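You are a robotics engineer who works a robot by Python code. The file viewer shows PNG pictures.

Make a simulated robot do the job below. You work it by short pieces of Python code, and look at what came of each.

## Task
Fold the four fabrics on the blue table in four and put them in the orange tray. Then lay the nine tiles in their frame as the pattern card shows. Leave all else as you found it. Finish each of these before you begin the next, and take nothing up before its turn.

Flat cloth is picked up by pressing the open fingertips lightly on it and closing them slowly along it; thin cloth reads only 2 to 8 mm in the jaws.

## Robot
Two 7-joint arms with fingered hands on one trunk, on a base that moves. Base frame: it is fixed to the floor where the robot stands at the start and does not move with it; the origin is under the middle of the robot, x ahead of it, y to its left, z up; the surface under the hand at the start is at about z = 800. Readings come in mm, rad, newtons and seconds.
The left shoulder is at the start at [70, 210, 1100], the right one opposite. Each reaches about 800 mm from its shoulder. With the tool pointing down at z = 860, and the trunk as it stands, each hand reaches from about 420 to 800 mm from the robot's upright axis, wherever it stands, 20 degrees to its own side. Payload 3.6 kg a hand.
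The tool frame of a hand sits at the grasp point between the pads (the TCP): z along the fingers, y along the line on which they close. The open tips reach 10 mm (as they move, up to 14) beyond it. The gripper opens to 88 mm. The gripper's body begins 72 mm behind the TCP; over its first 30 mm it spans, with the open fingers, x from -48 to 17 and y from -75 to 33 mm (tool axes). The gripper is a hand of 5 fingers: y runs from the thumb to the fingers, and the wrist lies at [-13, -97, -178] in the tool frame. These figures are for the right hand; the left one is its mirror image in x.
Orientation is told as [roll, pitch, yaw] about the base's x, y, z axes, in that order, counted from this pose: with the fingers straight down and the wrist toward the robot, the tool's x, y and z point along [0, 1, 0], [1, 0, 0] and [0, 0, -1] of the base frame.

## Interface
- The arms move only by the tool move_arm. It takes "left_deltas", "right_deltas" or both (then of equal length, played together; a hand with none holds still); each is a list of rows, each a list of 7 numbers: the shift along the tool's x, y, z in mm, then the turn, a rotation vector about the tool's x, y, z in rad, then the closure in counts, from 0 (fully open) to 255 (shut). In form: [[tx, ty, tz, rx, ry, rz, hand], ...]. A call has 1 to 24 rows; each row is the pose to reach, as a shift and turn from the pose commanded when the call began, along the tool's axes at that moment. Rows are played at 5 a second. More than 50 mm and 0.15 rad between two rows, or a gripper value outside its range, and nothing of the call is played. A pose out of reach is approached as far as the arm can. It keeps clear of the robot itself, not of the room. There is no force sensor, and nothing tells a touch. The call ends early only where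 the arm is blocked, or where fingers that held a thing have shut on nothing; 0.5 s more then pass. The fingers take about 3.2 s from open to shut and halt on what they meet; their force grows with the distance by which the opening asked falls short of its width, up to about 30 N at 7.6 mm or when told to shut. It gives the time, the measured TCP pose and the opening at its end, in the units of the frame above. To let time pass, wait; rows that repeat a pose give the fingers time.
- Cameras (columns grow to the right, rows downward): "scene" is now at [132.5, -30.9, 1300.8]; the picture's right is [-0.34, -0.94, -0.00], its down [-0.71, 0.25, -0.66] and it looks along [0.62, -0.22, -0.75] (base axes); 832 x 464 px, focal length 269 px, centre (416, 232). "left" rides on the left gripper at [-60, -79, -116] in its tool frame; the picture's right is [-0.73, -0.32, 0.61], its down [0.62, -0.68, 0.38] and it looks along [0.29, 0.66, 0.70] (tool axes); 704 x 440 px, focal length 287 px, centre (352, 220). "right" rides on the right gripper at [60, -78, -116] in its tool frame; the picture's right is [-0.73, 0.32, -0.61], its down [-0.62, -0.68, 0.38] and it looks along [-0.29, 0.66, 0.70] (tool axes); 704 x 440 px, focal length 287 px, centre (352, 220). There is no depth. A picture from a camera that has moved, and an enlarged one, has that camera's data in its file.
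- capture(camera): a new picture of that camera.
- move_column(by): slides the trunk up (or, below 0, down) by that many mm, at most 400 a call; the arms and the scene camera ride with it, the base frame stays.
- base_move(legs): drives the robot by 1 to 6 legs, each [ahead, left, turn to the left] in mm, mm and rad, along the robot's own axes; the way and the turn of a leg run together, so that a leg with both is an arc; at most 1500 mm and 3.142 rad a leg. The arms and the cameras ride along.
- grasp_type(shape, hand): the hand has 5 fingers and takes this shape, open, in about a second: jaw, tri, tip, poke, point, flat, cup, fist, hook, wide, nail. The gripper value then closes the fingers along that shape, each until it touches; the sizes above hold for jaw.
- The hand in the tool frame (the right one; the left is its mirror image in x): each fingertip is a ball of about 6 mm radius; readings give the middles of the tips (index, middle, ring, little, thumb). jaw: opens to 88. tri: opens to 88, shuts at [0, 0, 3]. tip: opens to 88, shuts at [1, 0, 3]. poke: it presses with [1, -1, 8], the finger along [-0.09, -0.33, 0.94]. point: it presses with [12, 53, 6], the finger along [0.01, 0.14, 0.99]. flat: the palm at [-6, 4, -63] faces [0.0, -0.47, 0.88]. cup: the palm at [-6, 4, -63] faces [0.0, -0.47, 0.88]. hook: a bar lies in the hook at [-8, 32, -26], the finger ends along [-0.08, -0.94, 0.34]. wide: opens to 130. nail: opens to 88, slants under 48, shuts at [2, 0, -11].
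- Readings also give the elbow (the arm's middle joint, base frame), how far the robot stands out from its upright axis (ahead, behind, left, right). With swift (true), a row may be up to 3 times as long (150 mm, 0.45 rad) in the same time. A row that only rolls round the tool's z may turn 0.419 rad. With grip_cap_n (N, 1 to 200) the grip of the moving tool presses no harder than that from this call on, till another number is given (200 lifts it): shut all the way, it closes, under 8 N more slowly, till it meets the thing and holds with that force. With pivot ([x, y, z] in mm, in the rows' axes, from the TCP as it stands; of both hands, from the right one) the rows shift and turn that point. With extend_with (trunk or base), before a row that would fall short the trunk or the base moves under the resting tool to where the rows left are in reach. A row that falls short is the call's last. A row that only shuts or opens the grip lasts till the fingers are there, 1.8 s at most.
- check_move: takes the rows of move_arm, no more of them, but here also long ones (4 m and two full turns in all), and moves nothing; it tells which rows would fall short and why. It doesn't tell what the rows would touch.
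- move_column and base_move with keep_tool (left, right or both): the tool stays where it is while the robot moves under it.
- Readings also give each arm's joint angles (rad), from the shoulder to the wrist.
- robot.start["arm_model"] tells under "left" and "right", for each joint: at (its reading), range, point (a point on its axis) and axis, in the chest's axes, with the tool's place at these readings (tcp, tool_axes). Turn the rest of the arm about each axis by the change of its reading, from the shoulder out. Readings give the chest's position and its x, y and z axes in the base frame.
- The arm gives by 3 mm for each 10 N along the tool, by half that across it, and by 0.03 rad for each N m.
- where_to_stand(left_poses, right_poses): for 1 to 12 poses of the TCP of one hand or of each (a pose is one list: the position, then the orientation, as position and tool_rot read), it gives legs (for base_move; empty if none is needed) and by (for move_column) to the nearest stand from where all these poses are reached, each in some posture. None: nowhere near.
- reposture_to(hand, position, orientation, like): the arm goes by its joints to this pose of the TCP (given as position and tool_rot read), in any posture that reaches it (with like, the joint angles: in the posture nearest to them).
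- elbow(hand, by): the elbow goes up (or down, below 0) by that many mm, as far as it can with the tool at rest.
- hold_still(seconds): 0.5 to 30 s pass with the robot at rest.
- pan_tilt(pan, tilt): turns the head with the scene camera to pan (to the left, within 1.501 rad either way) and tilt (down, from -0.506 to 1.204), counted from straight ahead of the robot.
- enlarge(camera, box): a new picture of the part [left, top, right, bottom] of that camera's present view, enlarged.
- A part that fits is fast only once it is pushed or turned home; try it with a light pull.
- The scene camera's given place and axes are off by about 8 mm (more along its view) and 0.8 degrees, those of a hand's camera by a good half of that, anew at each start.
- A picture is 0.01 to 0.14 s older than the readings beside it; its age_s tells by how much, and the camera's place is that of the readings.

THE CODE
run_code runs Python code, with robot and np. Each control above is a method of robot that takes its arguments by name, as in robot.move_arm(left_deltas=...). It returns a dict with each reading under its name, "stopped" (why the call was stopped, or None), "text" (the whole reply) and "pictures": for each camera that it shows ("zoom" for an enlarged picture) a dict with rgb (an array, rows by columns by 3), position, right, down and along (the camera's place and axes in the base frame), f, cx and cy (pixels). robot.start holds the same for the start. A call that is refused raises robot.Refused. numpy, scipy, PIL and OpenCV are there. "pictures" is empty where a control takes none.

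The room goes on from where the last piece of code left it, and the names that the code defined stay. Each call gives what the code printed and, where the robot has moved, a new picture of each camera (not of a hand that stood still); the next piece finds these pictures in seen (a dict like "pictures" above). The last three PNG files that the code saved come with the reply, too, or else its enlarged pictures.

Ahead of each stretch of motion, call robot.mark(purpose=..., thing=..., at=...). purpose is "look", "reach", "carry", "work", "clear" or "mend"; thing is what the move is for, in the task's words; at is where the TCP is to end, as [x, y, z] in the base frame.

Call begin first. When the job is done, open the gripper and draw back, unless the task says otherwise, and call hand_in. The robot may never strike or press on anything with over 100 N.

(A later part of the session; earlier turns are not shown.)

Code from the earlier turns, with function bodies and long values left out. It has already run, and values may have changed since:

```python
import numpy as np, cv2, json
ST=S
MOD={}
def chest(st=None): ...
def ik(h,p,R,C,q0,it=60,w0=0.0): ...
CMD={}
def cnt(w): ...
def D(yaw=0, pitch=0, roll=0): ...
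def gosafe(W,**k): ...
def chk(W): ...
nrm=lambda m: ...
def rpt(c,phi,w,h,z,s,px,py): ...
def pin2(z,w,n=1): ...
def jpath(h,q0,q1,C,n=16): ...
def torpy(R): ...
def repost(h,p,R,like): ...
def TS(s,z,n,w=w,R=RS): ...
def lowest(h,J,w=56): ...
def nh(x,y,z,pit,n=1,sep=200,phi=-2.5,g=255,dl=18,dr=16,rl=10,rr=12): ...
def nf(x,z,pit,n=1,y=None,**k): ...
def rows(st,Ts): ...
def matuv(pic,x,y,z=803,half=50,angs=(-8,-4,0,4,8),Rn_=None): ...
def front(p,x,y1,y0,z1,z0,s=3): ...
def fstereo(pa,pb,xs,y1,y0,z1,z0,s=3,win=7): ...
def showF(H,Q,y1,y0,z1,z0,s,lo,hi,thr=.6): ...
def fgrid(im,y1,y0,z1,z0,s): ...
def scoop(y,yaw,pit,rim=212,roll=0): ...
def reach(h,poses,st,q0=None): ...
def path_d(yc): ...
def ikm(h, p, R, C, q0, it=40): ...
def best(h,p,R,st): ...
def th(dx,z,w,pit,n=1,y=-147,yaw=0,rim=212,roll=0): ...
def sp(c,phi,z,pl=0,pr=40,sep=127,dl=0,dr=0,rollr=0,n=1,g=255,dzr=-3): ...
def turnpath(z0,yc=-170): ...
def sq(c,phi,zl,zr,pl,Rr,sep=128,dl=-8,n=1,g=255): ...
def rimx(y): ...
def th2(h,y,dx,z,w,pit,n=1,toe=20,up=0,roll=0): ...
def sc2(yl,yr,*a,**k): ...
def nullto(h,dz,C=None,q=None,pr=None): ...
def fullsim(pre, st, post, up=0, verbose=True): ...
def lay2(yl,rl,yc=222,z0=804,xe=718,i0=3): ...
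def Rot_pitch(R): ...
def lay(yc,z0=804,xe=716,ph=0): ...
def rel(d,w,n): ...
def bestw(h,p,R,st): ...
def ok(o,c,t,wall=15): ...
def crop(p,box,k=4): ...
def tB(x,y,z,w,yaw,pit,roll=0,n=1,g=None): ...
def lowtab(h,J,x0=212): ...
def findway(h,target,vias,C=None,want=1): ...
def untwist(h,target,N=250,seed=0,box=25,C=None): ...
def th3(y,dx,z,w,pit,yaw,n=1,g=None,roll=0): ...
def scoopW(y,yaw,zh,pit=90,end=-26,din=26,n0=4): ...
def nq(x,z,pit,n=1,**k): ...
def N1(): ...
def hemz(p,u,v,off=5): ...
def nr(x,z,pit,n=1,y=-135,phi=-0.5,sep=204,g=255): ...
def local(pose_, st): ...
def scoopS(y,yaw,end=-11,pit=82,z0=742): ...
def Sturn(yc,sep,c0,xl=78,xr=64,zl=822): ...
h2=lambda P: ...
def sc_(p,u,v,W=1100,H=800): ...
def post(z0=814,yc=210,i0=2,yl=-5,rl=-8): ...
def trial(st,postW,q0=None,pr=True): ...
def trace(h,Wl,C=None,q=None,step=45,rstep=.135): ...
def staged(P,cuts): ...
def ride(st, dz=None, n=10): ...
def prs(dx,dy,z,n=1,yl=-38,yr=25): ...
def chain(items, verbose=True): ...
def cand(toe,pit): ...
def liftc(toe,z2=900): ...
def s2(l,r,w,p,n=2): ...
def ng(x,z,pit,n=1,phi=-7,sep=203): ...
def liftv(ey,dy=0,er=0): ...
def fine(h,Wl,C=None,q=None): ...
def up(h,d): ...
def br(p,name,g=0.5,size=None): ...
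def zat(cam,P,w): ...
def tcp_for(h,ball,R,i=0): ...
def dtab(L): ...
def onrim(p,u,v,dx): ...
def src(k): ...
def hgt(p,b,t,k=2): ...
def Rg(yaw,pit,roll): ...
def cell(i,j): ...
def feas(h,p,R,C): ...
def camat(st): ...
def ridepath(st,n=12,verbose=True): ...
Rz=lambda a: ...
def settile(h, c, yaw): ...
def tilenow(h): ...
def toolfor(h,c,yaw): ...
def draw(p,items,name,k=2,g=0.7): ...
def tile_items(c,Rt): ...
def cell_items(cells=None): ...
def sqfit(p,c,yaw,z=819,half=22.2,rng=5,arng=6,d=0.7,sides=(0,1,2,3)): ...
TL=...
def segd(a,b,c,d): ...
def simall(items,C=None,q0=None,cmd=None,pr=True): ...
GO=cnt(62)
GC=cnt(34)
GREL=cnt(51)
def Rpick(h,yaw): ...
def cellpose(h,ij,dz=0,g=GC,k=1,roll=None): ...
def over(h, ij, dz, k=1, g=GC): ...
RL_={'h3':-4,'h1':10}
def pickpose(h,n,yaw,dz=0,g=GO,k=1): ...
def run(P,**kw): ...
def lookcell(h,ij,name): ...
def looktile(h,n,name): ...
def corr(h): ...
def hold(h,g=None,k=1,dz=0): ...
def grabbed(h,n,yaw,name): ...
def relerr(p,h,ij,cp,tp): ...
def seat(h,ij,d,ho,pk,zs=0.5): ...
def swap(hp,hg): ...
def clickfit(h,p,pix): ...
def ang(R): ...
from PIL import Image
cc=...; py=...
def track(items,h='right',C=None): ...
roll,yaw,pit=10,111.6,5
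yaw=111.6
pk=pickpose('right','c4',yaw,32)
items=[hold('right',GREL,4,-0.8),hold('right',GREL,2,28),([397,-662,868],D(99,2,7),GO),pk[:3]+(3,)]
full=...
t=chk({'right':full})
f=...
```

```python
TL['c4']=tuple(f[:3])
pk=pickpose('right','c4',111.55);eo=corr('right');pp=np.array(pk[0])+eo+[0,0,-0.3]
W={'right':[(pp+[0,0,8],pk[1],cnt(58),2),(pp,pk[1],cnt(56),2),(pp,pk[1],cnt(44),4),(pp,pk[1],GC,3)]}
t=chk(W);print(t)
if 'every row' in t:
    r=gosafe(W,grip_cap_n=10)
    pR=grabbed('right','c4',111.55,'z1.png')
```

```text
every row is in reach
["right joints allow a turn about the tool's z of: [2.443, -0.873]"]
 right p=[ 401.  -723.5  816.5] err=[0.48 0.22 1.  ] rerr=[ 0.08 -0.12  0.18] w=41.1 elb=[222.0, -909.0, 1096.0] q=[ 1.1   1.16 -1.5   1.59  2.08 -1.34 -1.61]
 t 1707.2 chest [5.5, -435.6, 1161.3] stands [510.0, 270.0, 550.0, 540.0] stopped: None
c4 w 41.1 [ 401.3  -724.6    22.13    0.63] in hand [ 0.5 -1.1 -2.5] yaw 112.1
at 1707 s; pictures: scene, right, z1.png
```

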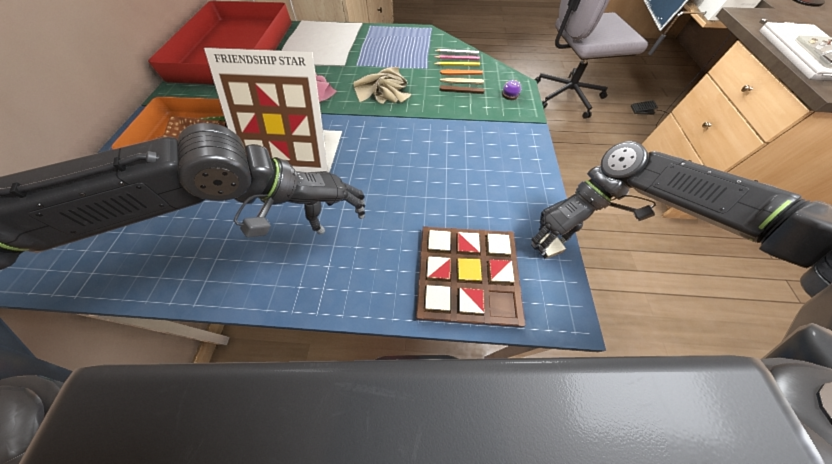

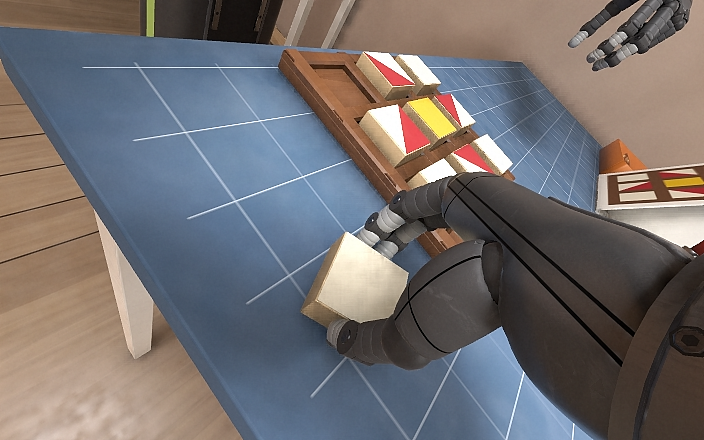

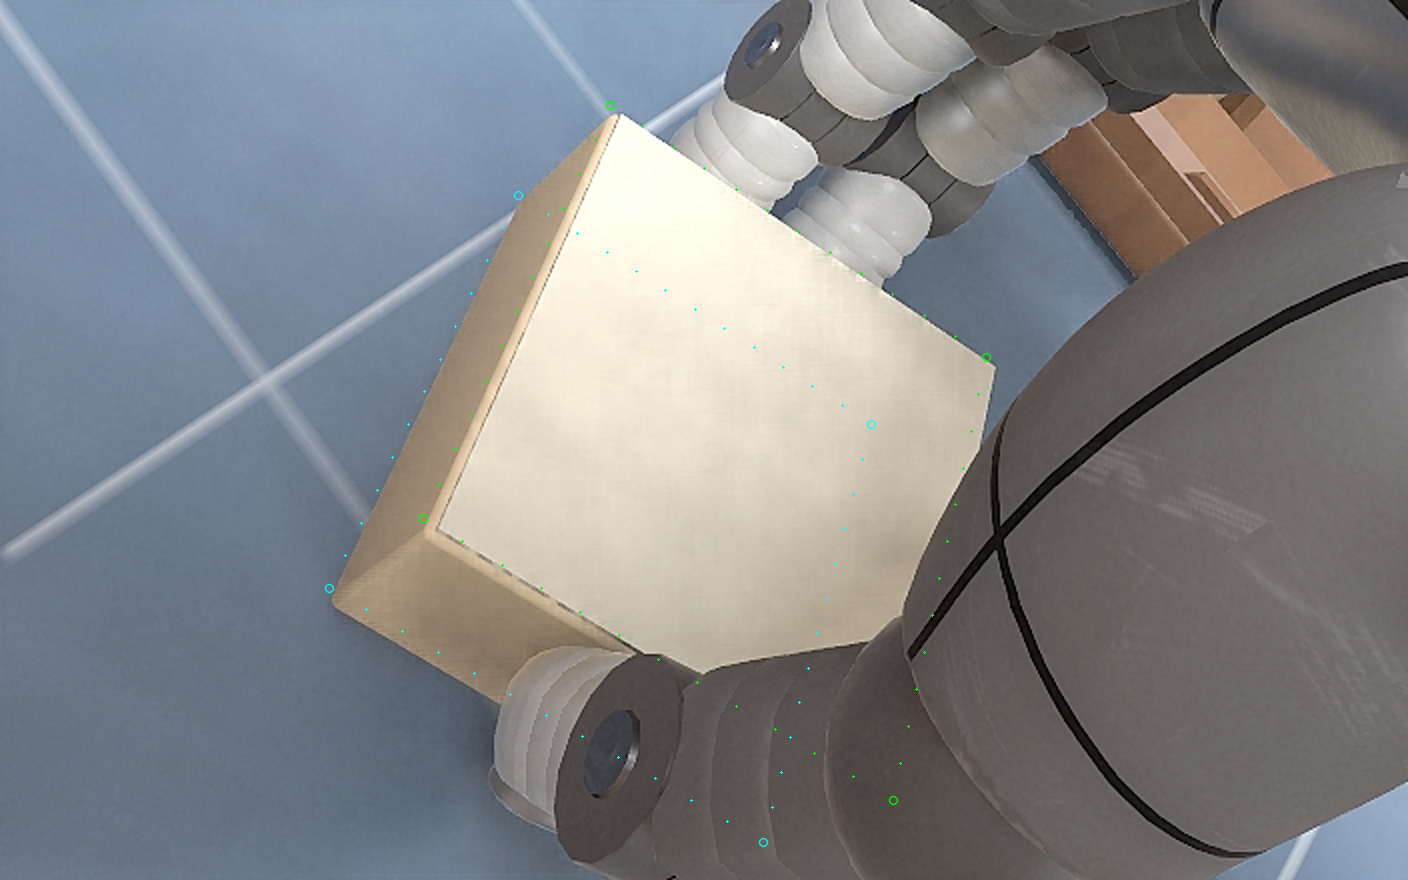

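```python
clickfit('right',pR,[(620,114),(437,529),(996,367)])
a=over('right',(-1,-1),14);print(a[0])
W={'right':[([396,-722,844],D(109,2,9),GC),([325,-700,861],D(99,2,9),GC),(a[0]+[6,-28,15],D(89,2,9),GC),a[:3]+(3,)]}
track(W['right']);t=chk(W);print(t)
if 'every row' in t:
    robot.mark(purpose='carry',thing='last cream tile',at=list(a[0]))
    r=gosafe(W)
    p=lookcell('right',(-1,-1),'z1.png')
```

```text
centre [ 402.6 -724.4] was [ 401.3 -724.6  819. ] yaw 112.0 res [[0.1, 0.0], [-0.1, -0.1], [-0.0, 0.1]]
[ 264.82 -595.95  844.8 ]
[ 396. -722.  844.] e0 [ 1.13  1.21 -1.48  1.66  2.1  -1.35 -1.54] min 6 0.06 elb [ 212. -915. 1107.]
[ 325. -700.  861.] e0 [ 1.09  1.45 -1.5   2.04  2.07 -1.12 -1.31] min 6 0.3 elb [ 149. -941. 1134.]
[ 271. -624.  860.] e0 [ 1.04  1.48 -1.57  2.38  1.79 -0.81 -0.85] min 4 0.14 elb [ 140. -943. 1133.]
[ 265. -596.  845.] e0 [ 1.    1.4  -1.6   2.41  1.6  -0.73 -0.65] min 4 0.1 elb [ 158. -937. 1118.]
every row is in reach
["right joints allow a turn about the tool's z of: [0.175, -3.491]"]
 right p=[ 265.5 -595.2  845.5] err=[0.68 0.75 0.7 ] rerr=[ 0.15  0.12 -0.19] w=41.0 elb=[158.0, -938.0, 1114.0] q=[ 0.95  1.39 -1.54  2.41  1.59 -0.75 -0.63]
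 t 1709.9 chest [4.9, -435.4, 1161.3] stands [440.0, 270.0, 550.0, 570.0] stopped: None
tile [ 266.6 -596.7  848. ] cell [ 265.9 -597.4]
at 1710 s; pictures: scene, right, z1.png
```

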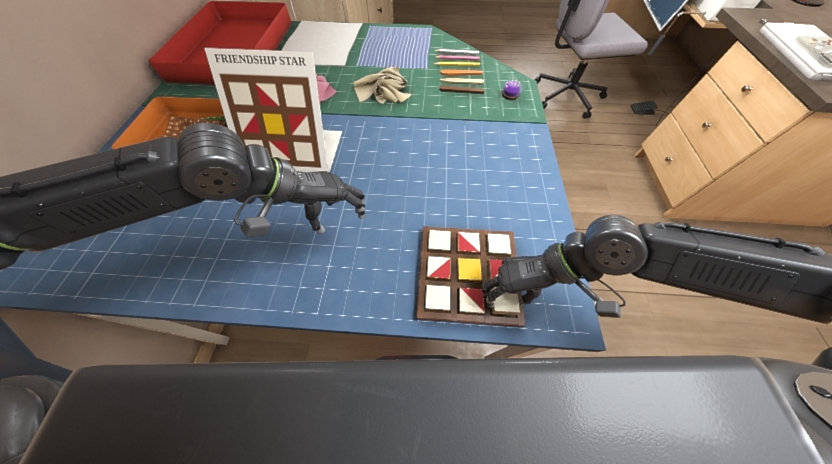

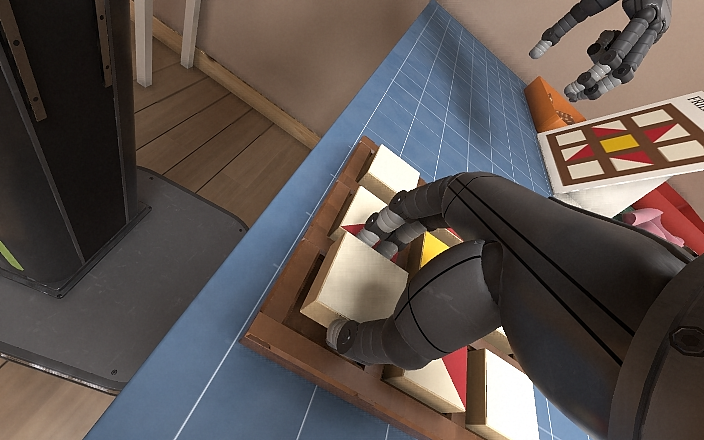

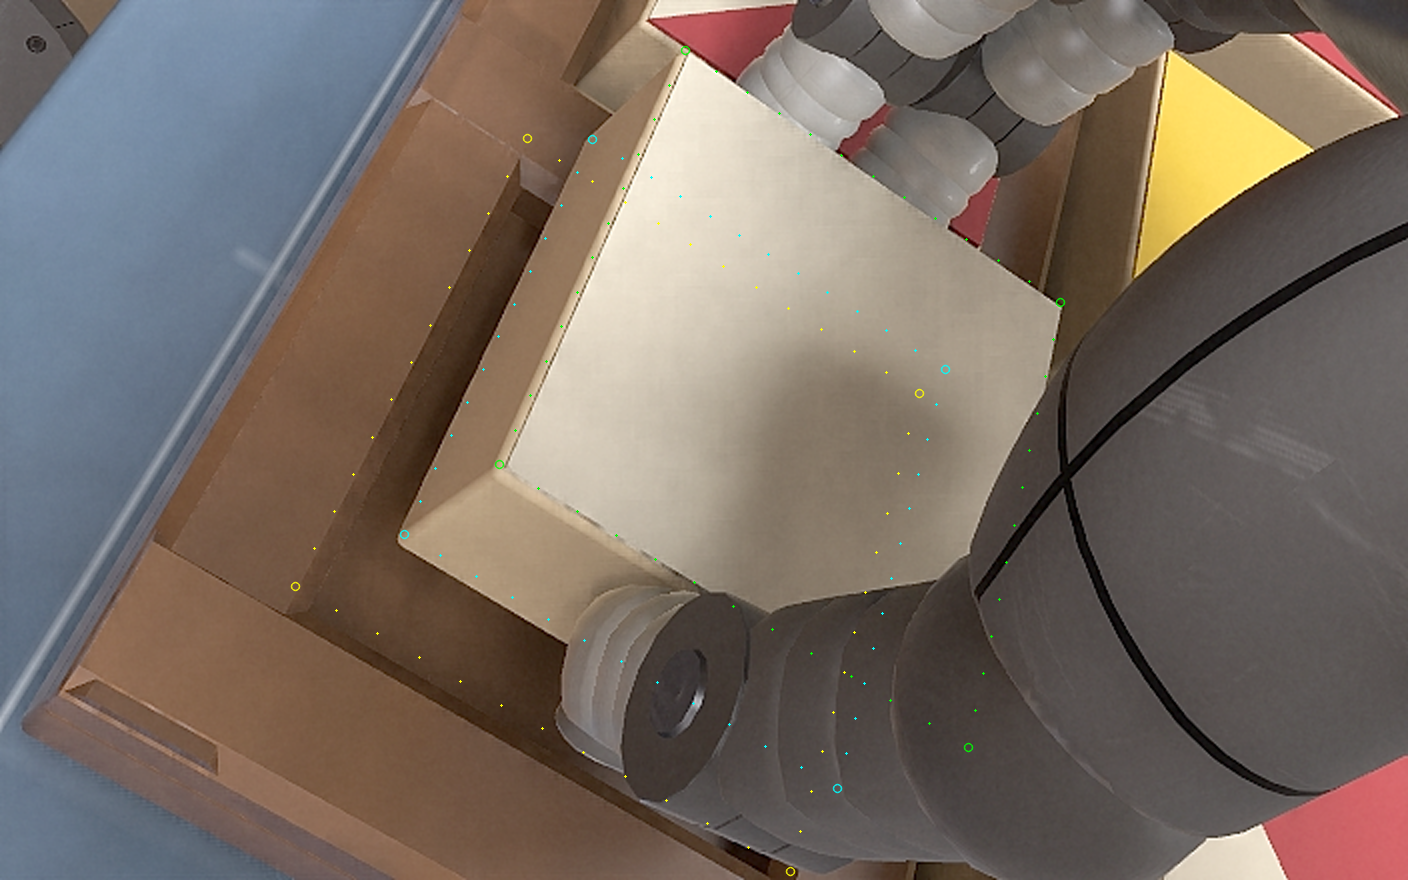

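```python
d=relerr(p,'right',(-1,-1),[(519,159),(287,614)],[(687,52),(507,467),(1062,306)]);print(d)
if np.linalg.norm(d)<3.5:
    r=seat('right',(-1,-1),d,'left',None,zs=0.2)
    if r is not None: p=lookcell('right',(-1,-1),'z1.png')
```

```text
cell off [[0.1, -2.8], [0.4, -2.4]] tile off [[0.3, -0.1], [0.6, 0.1], [0.3, -0.3]]
[-0.12 -2.5   0.  ]
{'right': ('err 0 mg 0.11 q6max -0.71 elb 523', [0.9, 1.4, -1.6, 2.4, 1.6, -0.7, -0.7]), 'left': ('err 0 mg 0.18 q6max -0.85 elb 528', [1.3, 1.2, -1.5, 2.3, 1.4, -0.9, 0.1])} armgap 316 hands 247 card 253
["left joints allow a turn about the tool's z of: [2.967, -0.524]", "right joints allow a turn about the tool's z of: [0.349, -3.665]"]
 right p=[ 265.1 -598.4  831.4] err=[1.08 0.79 0.4 ] rerr=[ 0.03  0.12 -0.21] w=41.0 elb=[158.0, -937.0, 1110.0] q=[ 0.92  1.38 -1.56  2.38  1.58 -0.72 -0.67]
 left p=[ 378.3 -289.3  940.1] err=[0.3 0.7 0.1] rerr=[ 0.11 -0.12 -0.02] w=63.1 elb=[189.0, 58.0, 1130.0] q=[ 1.31  1.21 -1.47  2.34  1.44 -0.85  0.06]
 t 1711.5 chest [4.7, -435.5, 1161.3] stands [440.0, 270.0, 550.0, 570.0] stopped: None
tile [ 266.2 -599.9  833.9] cell [ 265.9 -597.4]
at 1711 s; pictures: scene, right, z1.png
```

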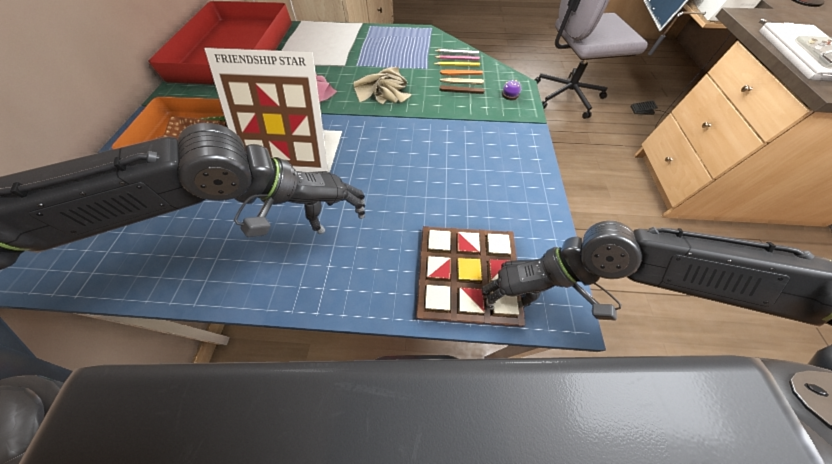

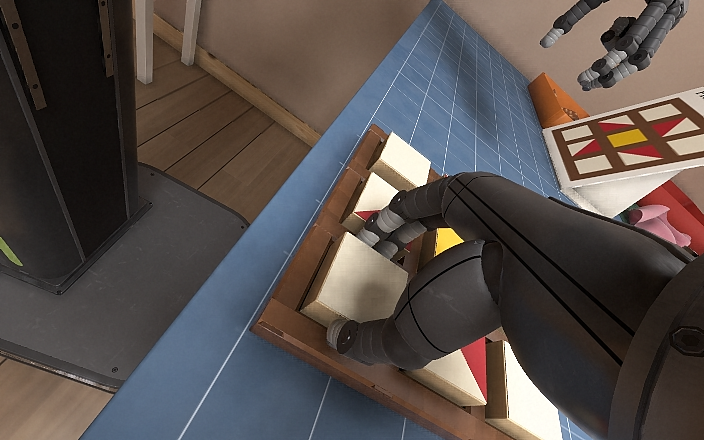

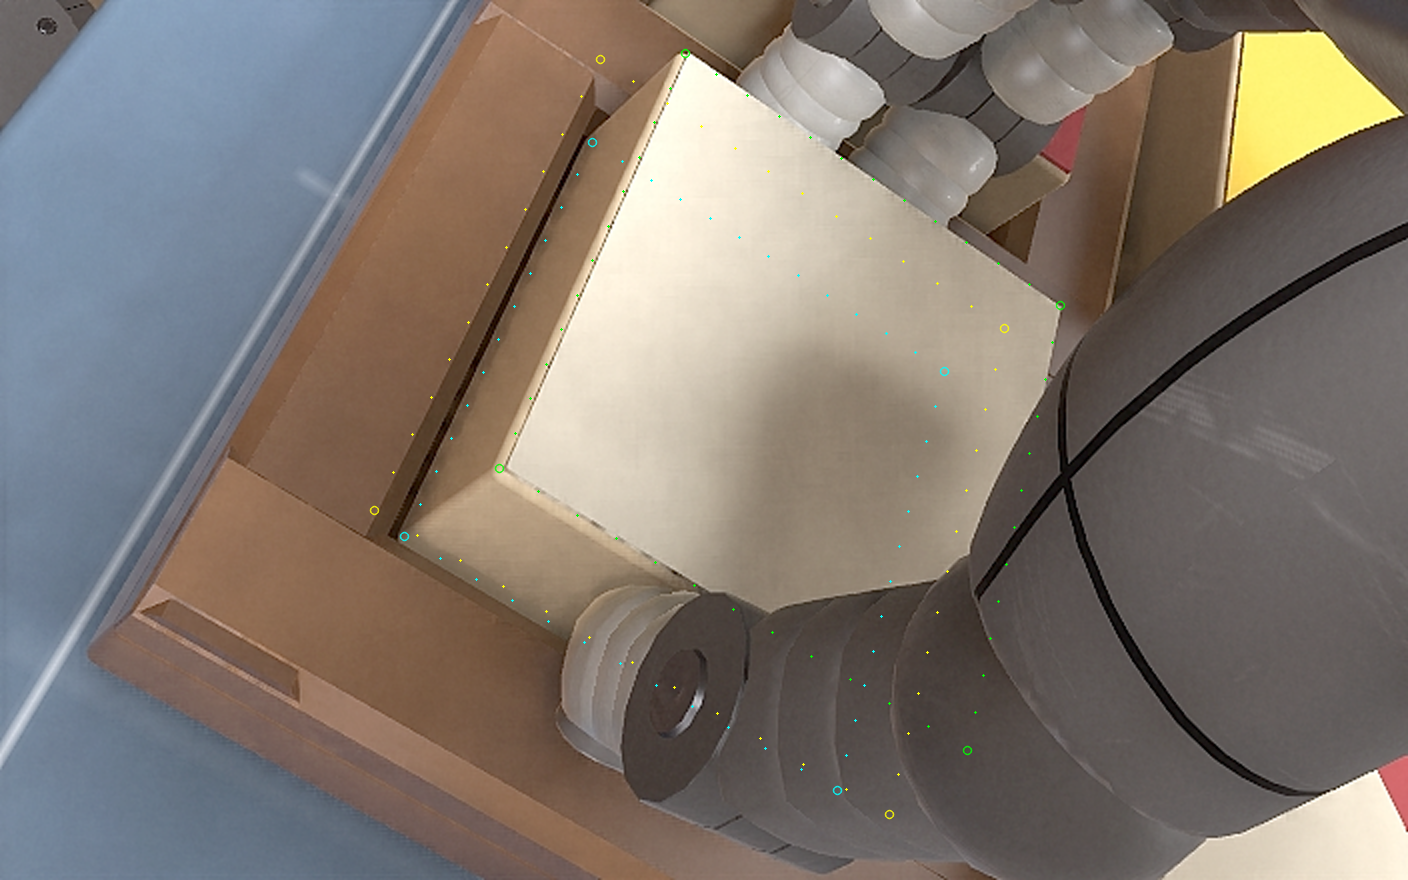

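```python
Rr=CMD['right'][1];pr=CMD['right'][0]
P3=[{'left':hold('left',None,4),'right':hold('right',GREL,4)},
    {'left':hold('left',None,1),'right':(pr+[0,0,26],Rr,GREL,2)},
    {'left':hold('left',50,1),'right':([305,-645,888],D(82,2,7),GO)},
    {'left':hold('left',10,1),'right':([385,-730,930],D(66,2,4),20)},
    {'left':hold('left',0,3),'right':([400,-748,940],D(62,2,4),0,3)}]
robot.mark(purpose='clear',thing='tile frame',at=[400,-748,940])
r=run(P3)
r=robot.enlarge(camera='scene',box=[375,215,575,335]);Image.fromarray(r['pictures']['zoom']['rgb']).resize((1248,749),Image.LANCZOS).save('z1.png')
r=robot.enlarge(camera='scene',box=[170,40,410,180]);Image.fromarray(r['pictures']['zoom']['rgb']).resize((1248,728),Image.LANCZOS).save('z2.png')
r=robot.enlarge(camera='left',box=[360,0,680,210]);Image.fromarray(r['pictures']['zoom']['rgb']).resize((1280,840),Image.LANCZOS).save('z3.png')
```

```text
{'left': ('err 0 mg 0.18 q6max -0.85 elb 528', [1.3, 1.2, -1.5, 2.3, 1.4, -0.9, 0.1]), 'right': ('err 0 mg 0.08 q6max -0.72 elb 523', [1.1, 1.6, -1.3, 2.0, 2.1, -0.9, -0.8])} armgap 316 hands 242 card 253
["left joints allow a turn about the tool's z of: [2.967, -0.524]", "right joints allow a turn about the tool's z of: [1.571, -0.698]"]
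 left p=[ 378.5 -289.6  940.1] err=[0.5 0.4 0.1] rerr=[ 0.11 -0.12 -0.02] w=85.2 elb=[189.0, 58.0, 1130.0] q=[ 1.31  1.21 -1.47  2.34  1.44 -0.85  0.06]
 right p=[ 401.2 -747.5  939.8] err=[ 1.2  0.5 -0.2] rerr=[-0.3  -0.11  0.1 ] w=86.1 elb=[102.0, -951.0, 1165.0] q=[ 1.1   1.63 -1.28  2.05  2.06 -0.92 -0.83]
 t 1715.2 chest [4.9, -435.9, 1161.3] stands [450.0, 270.0, 550.0, 580.0] stopped: None
at 1715 s; pictures: scene, right, left, z1.png, z2.png, z3.png
```

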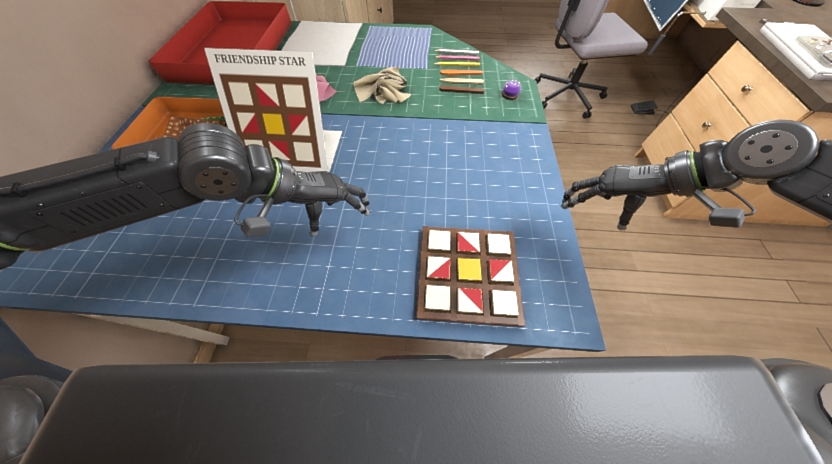

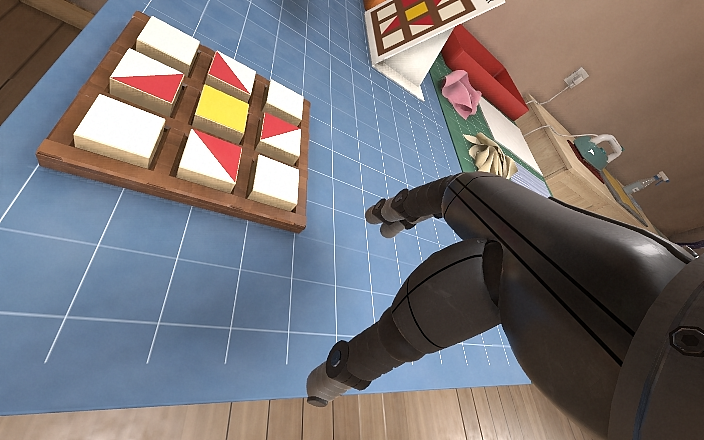

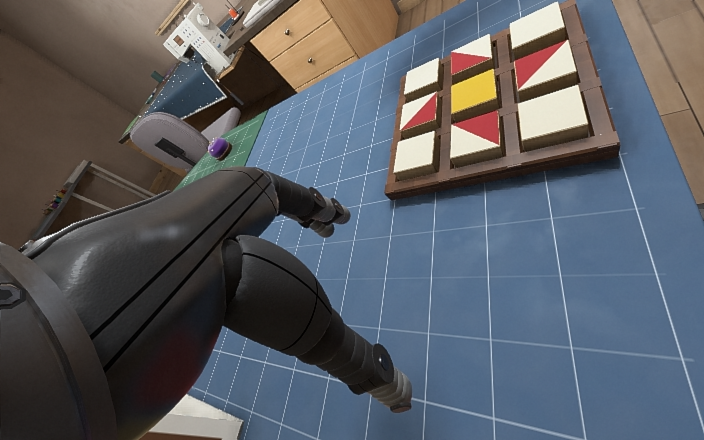

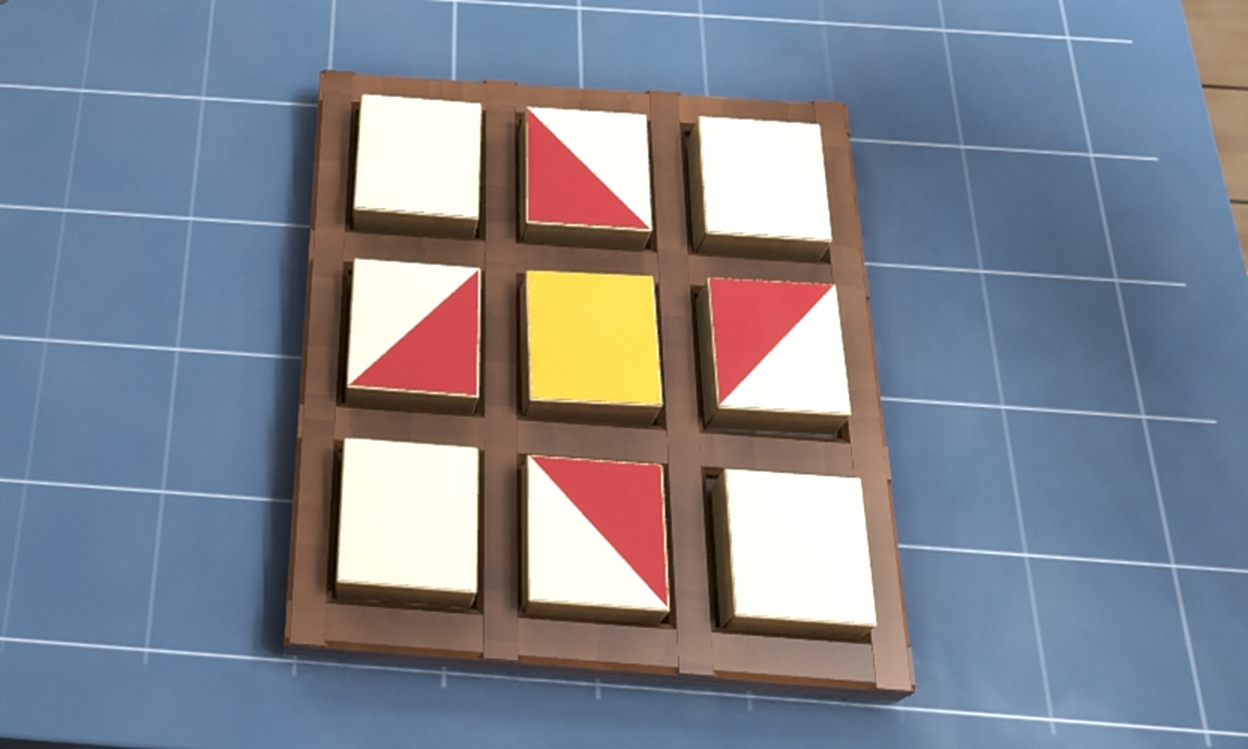

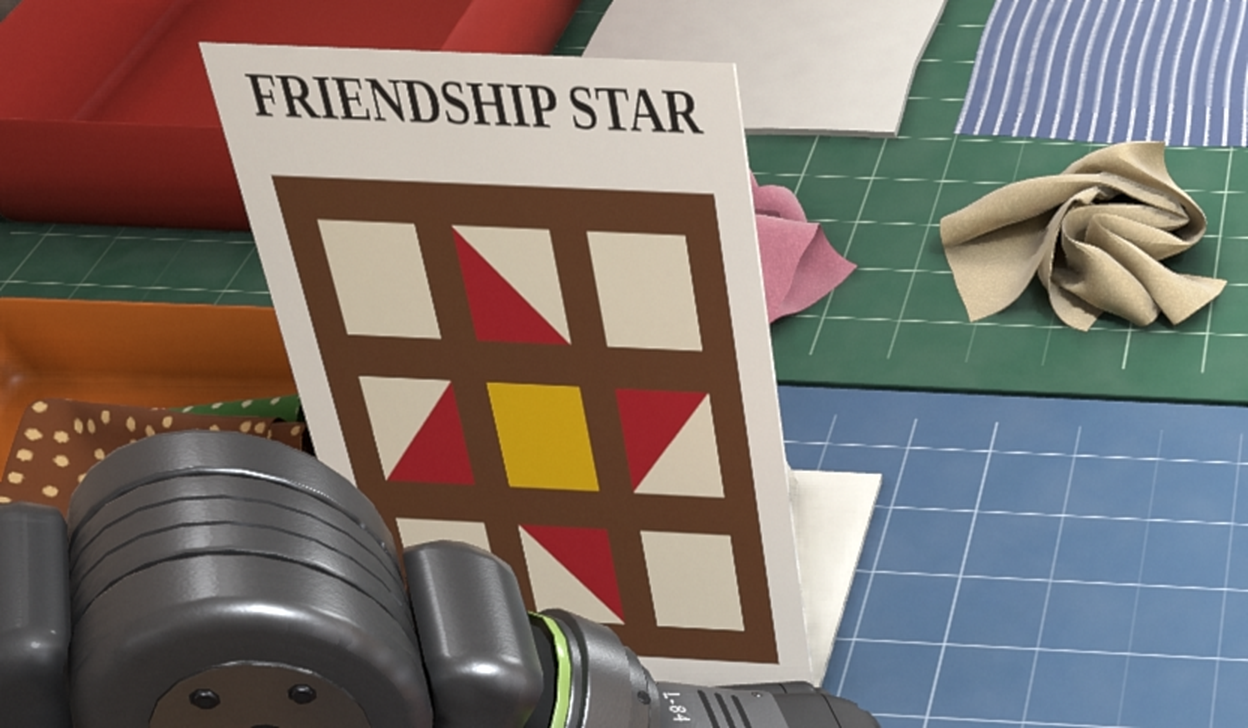

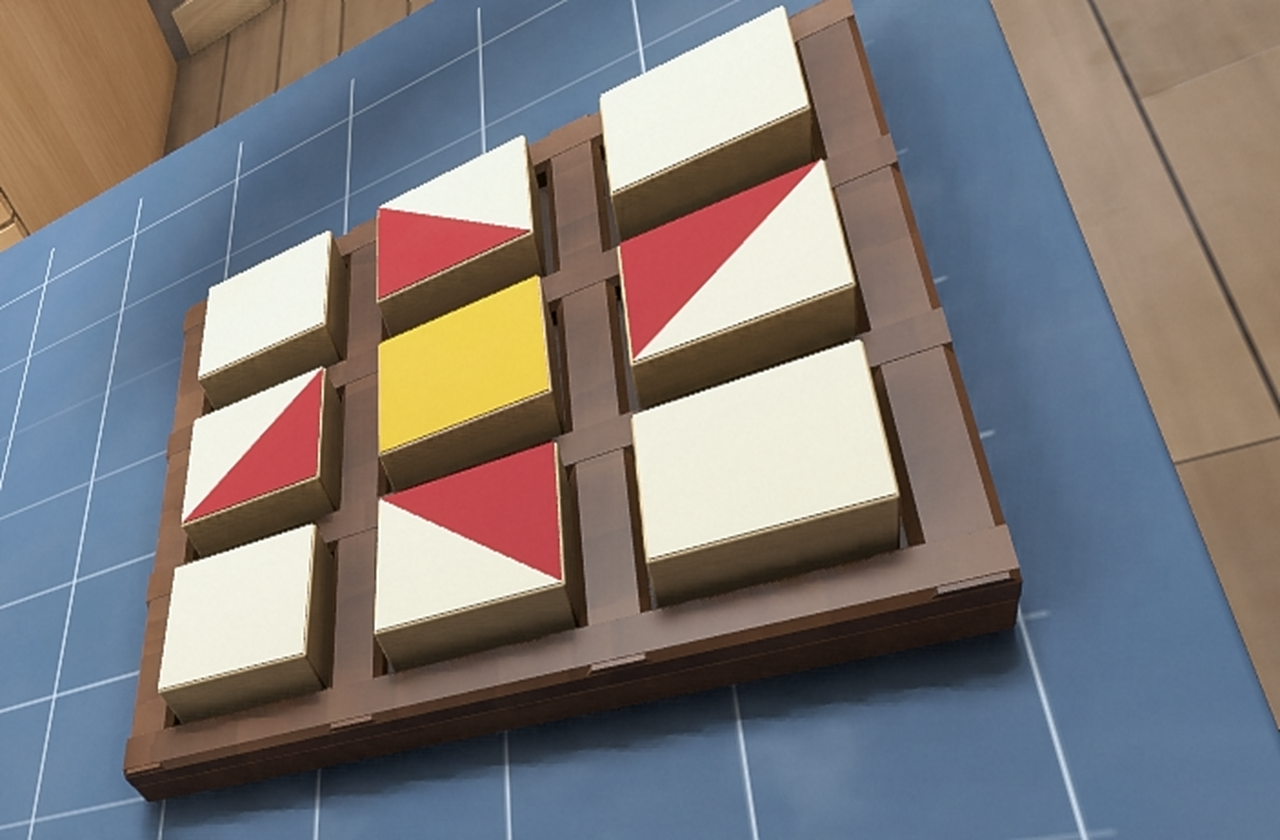

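Request:
hand_in()

```text
Handed in.
```

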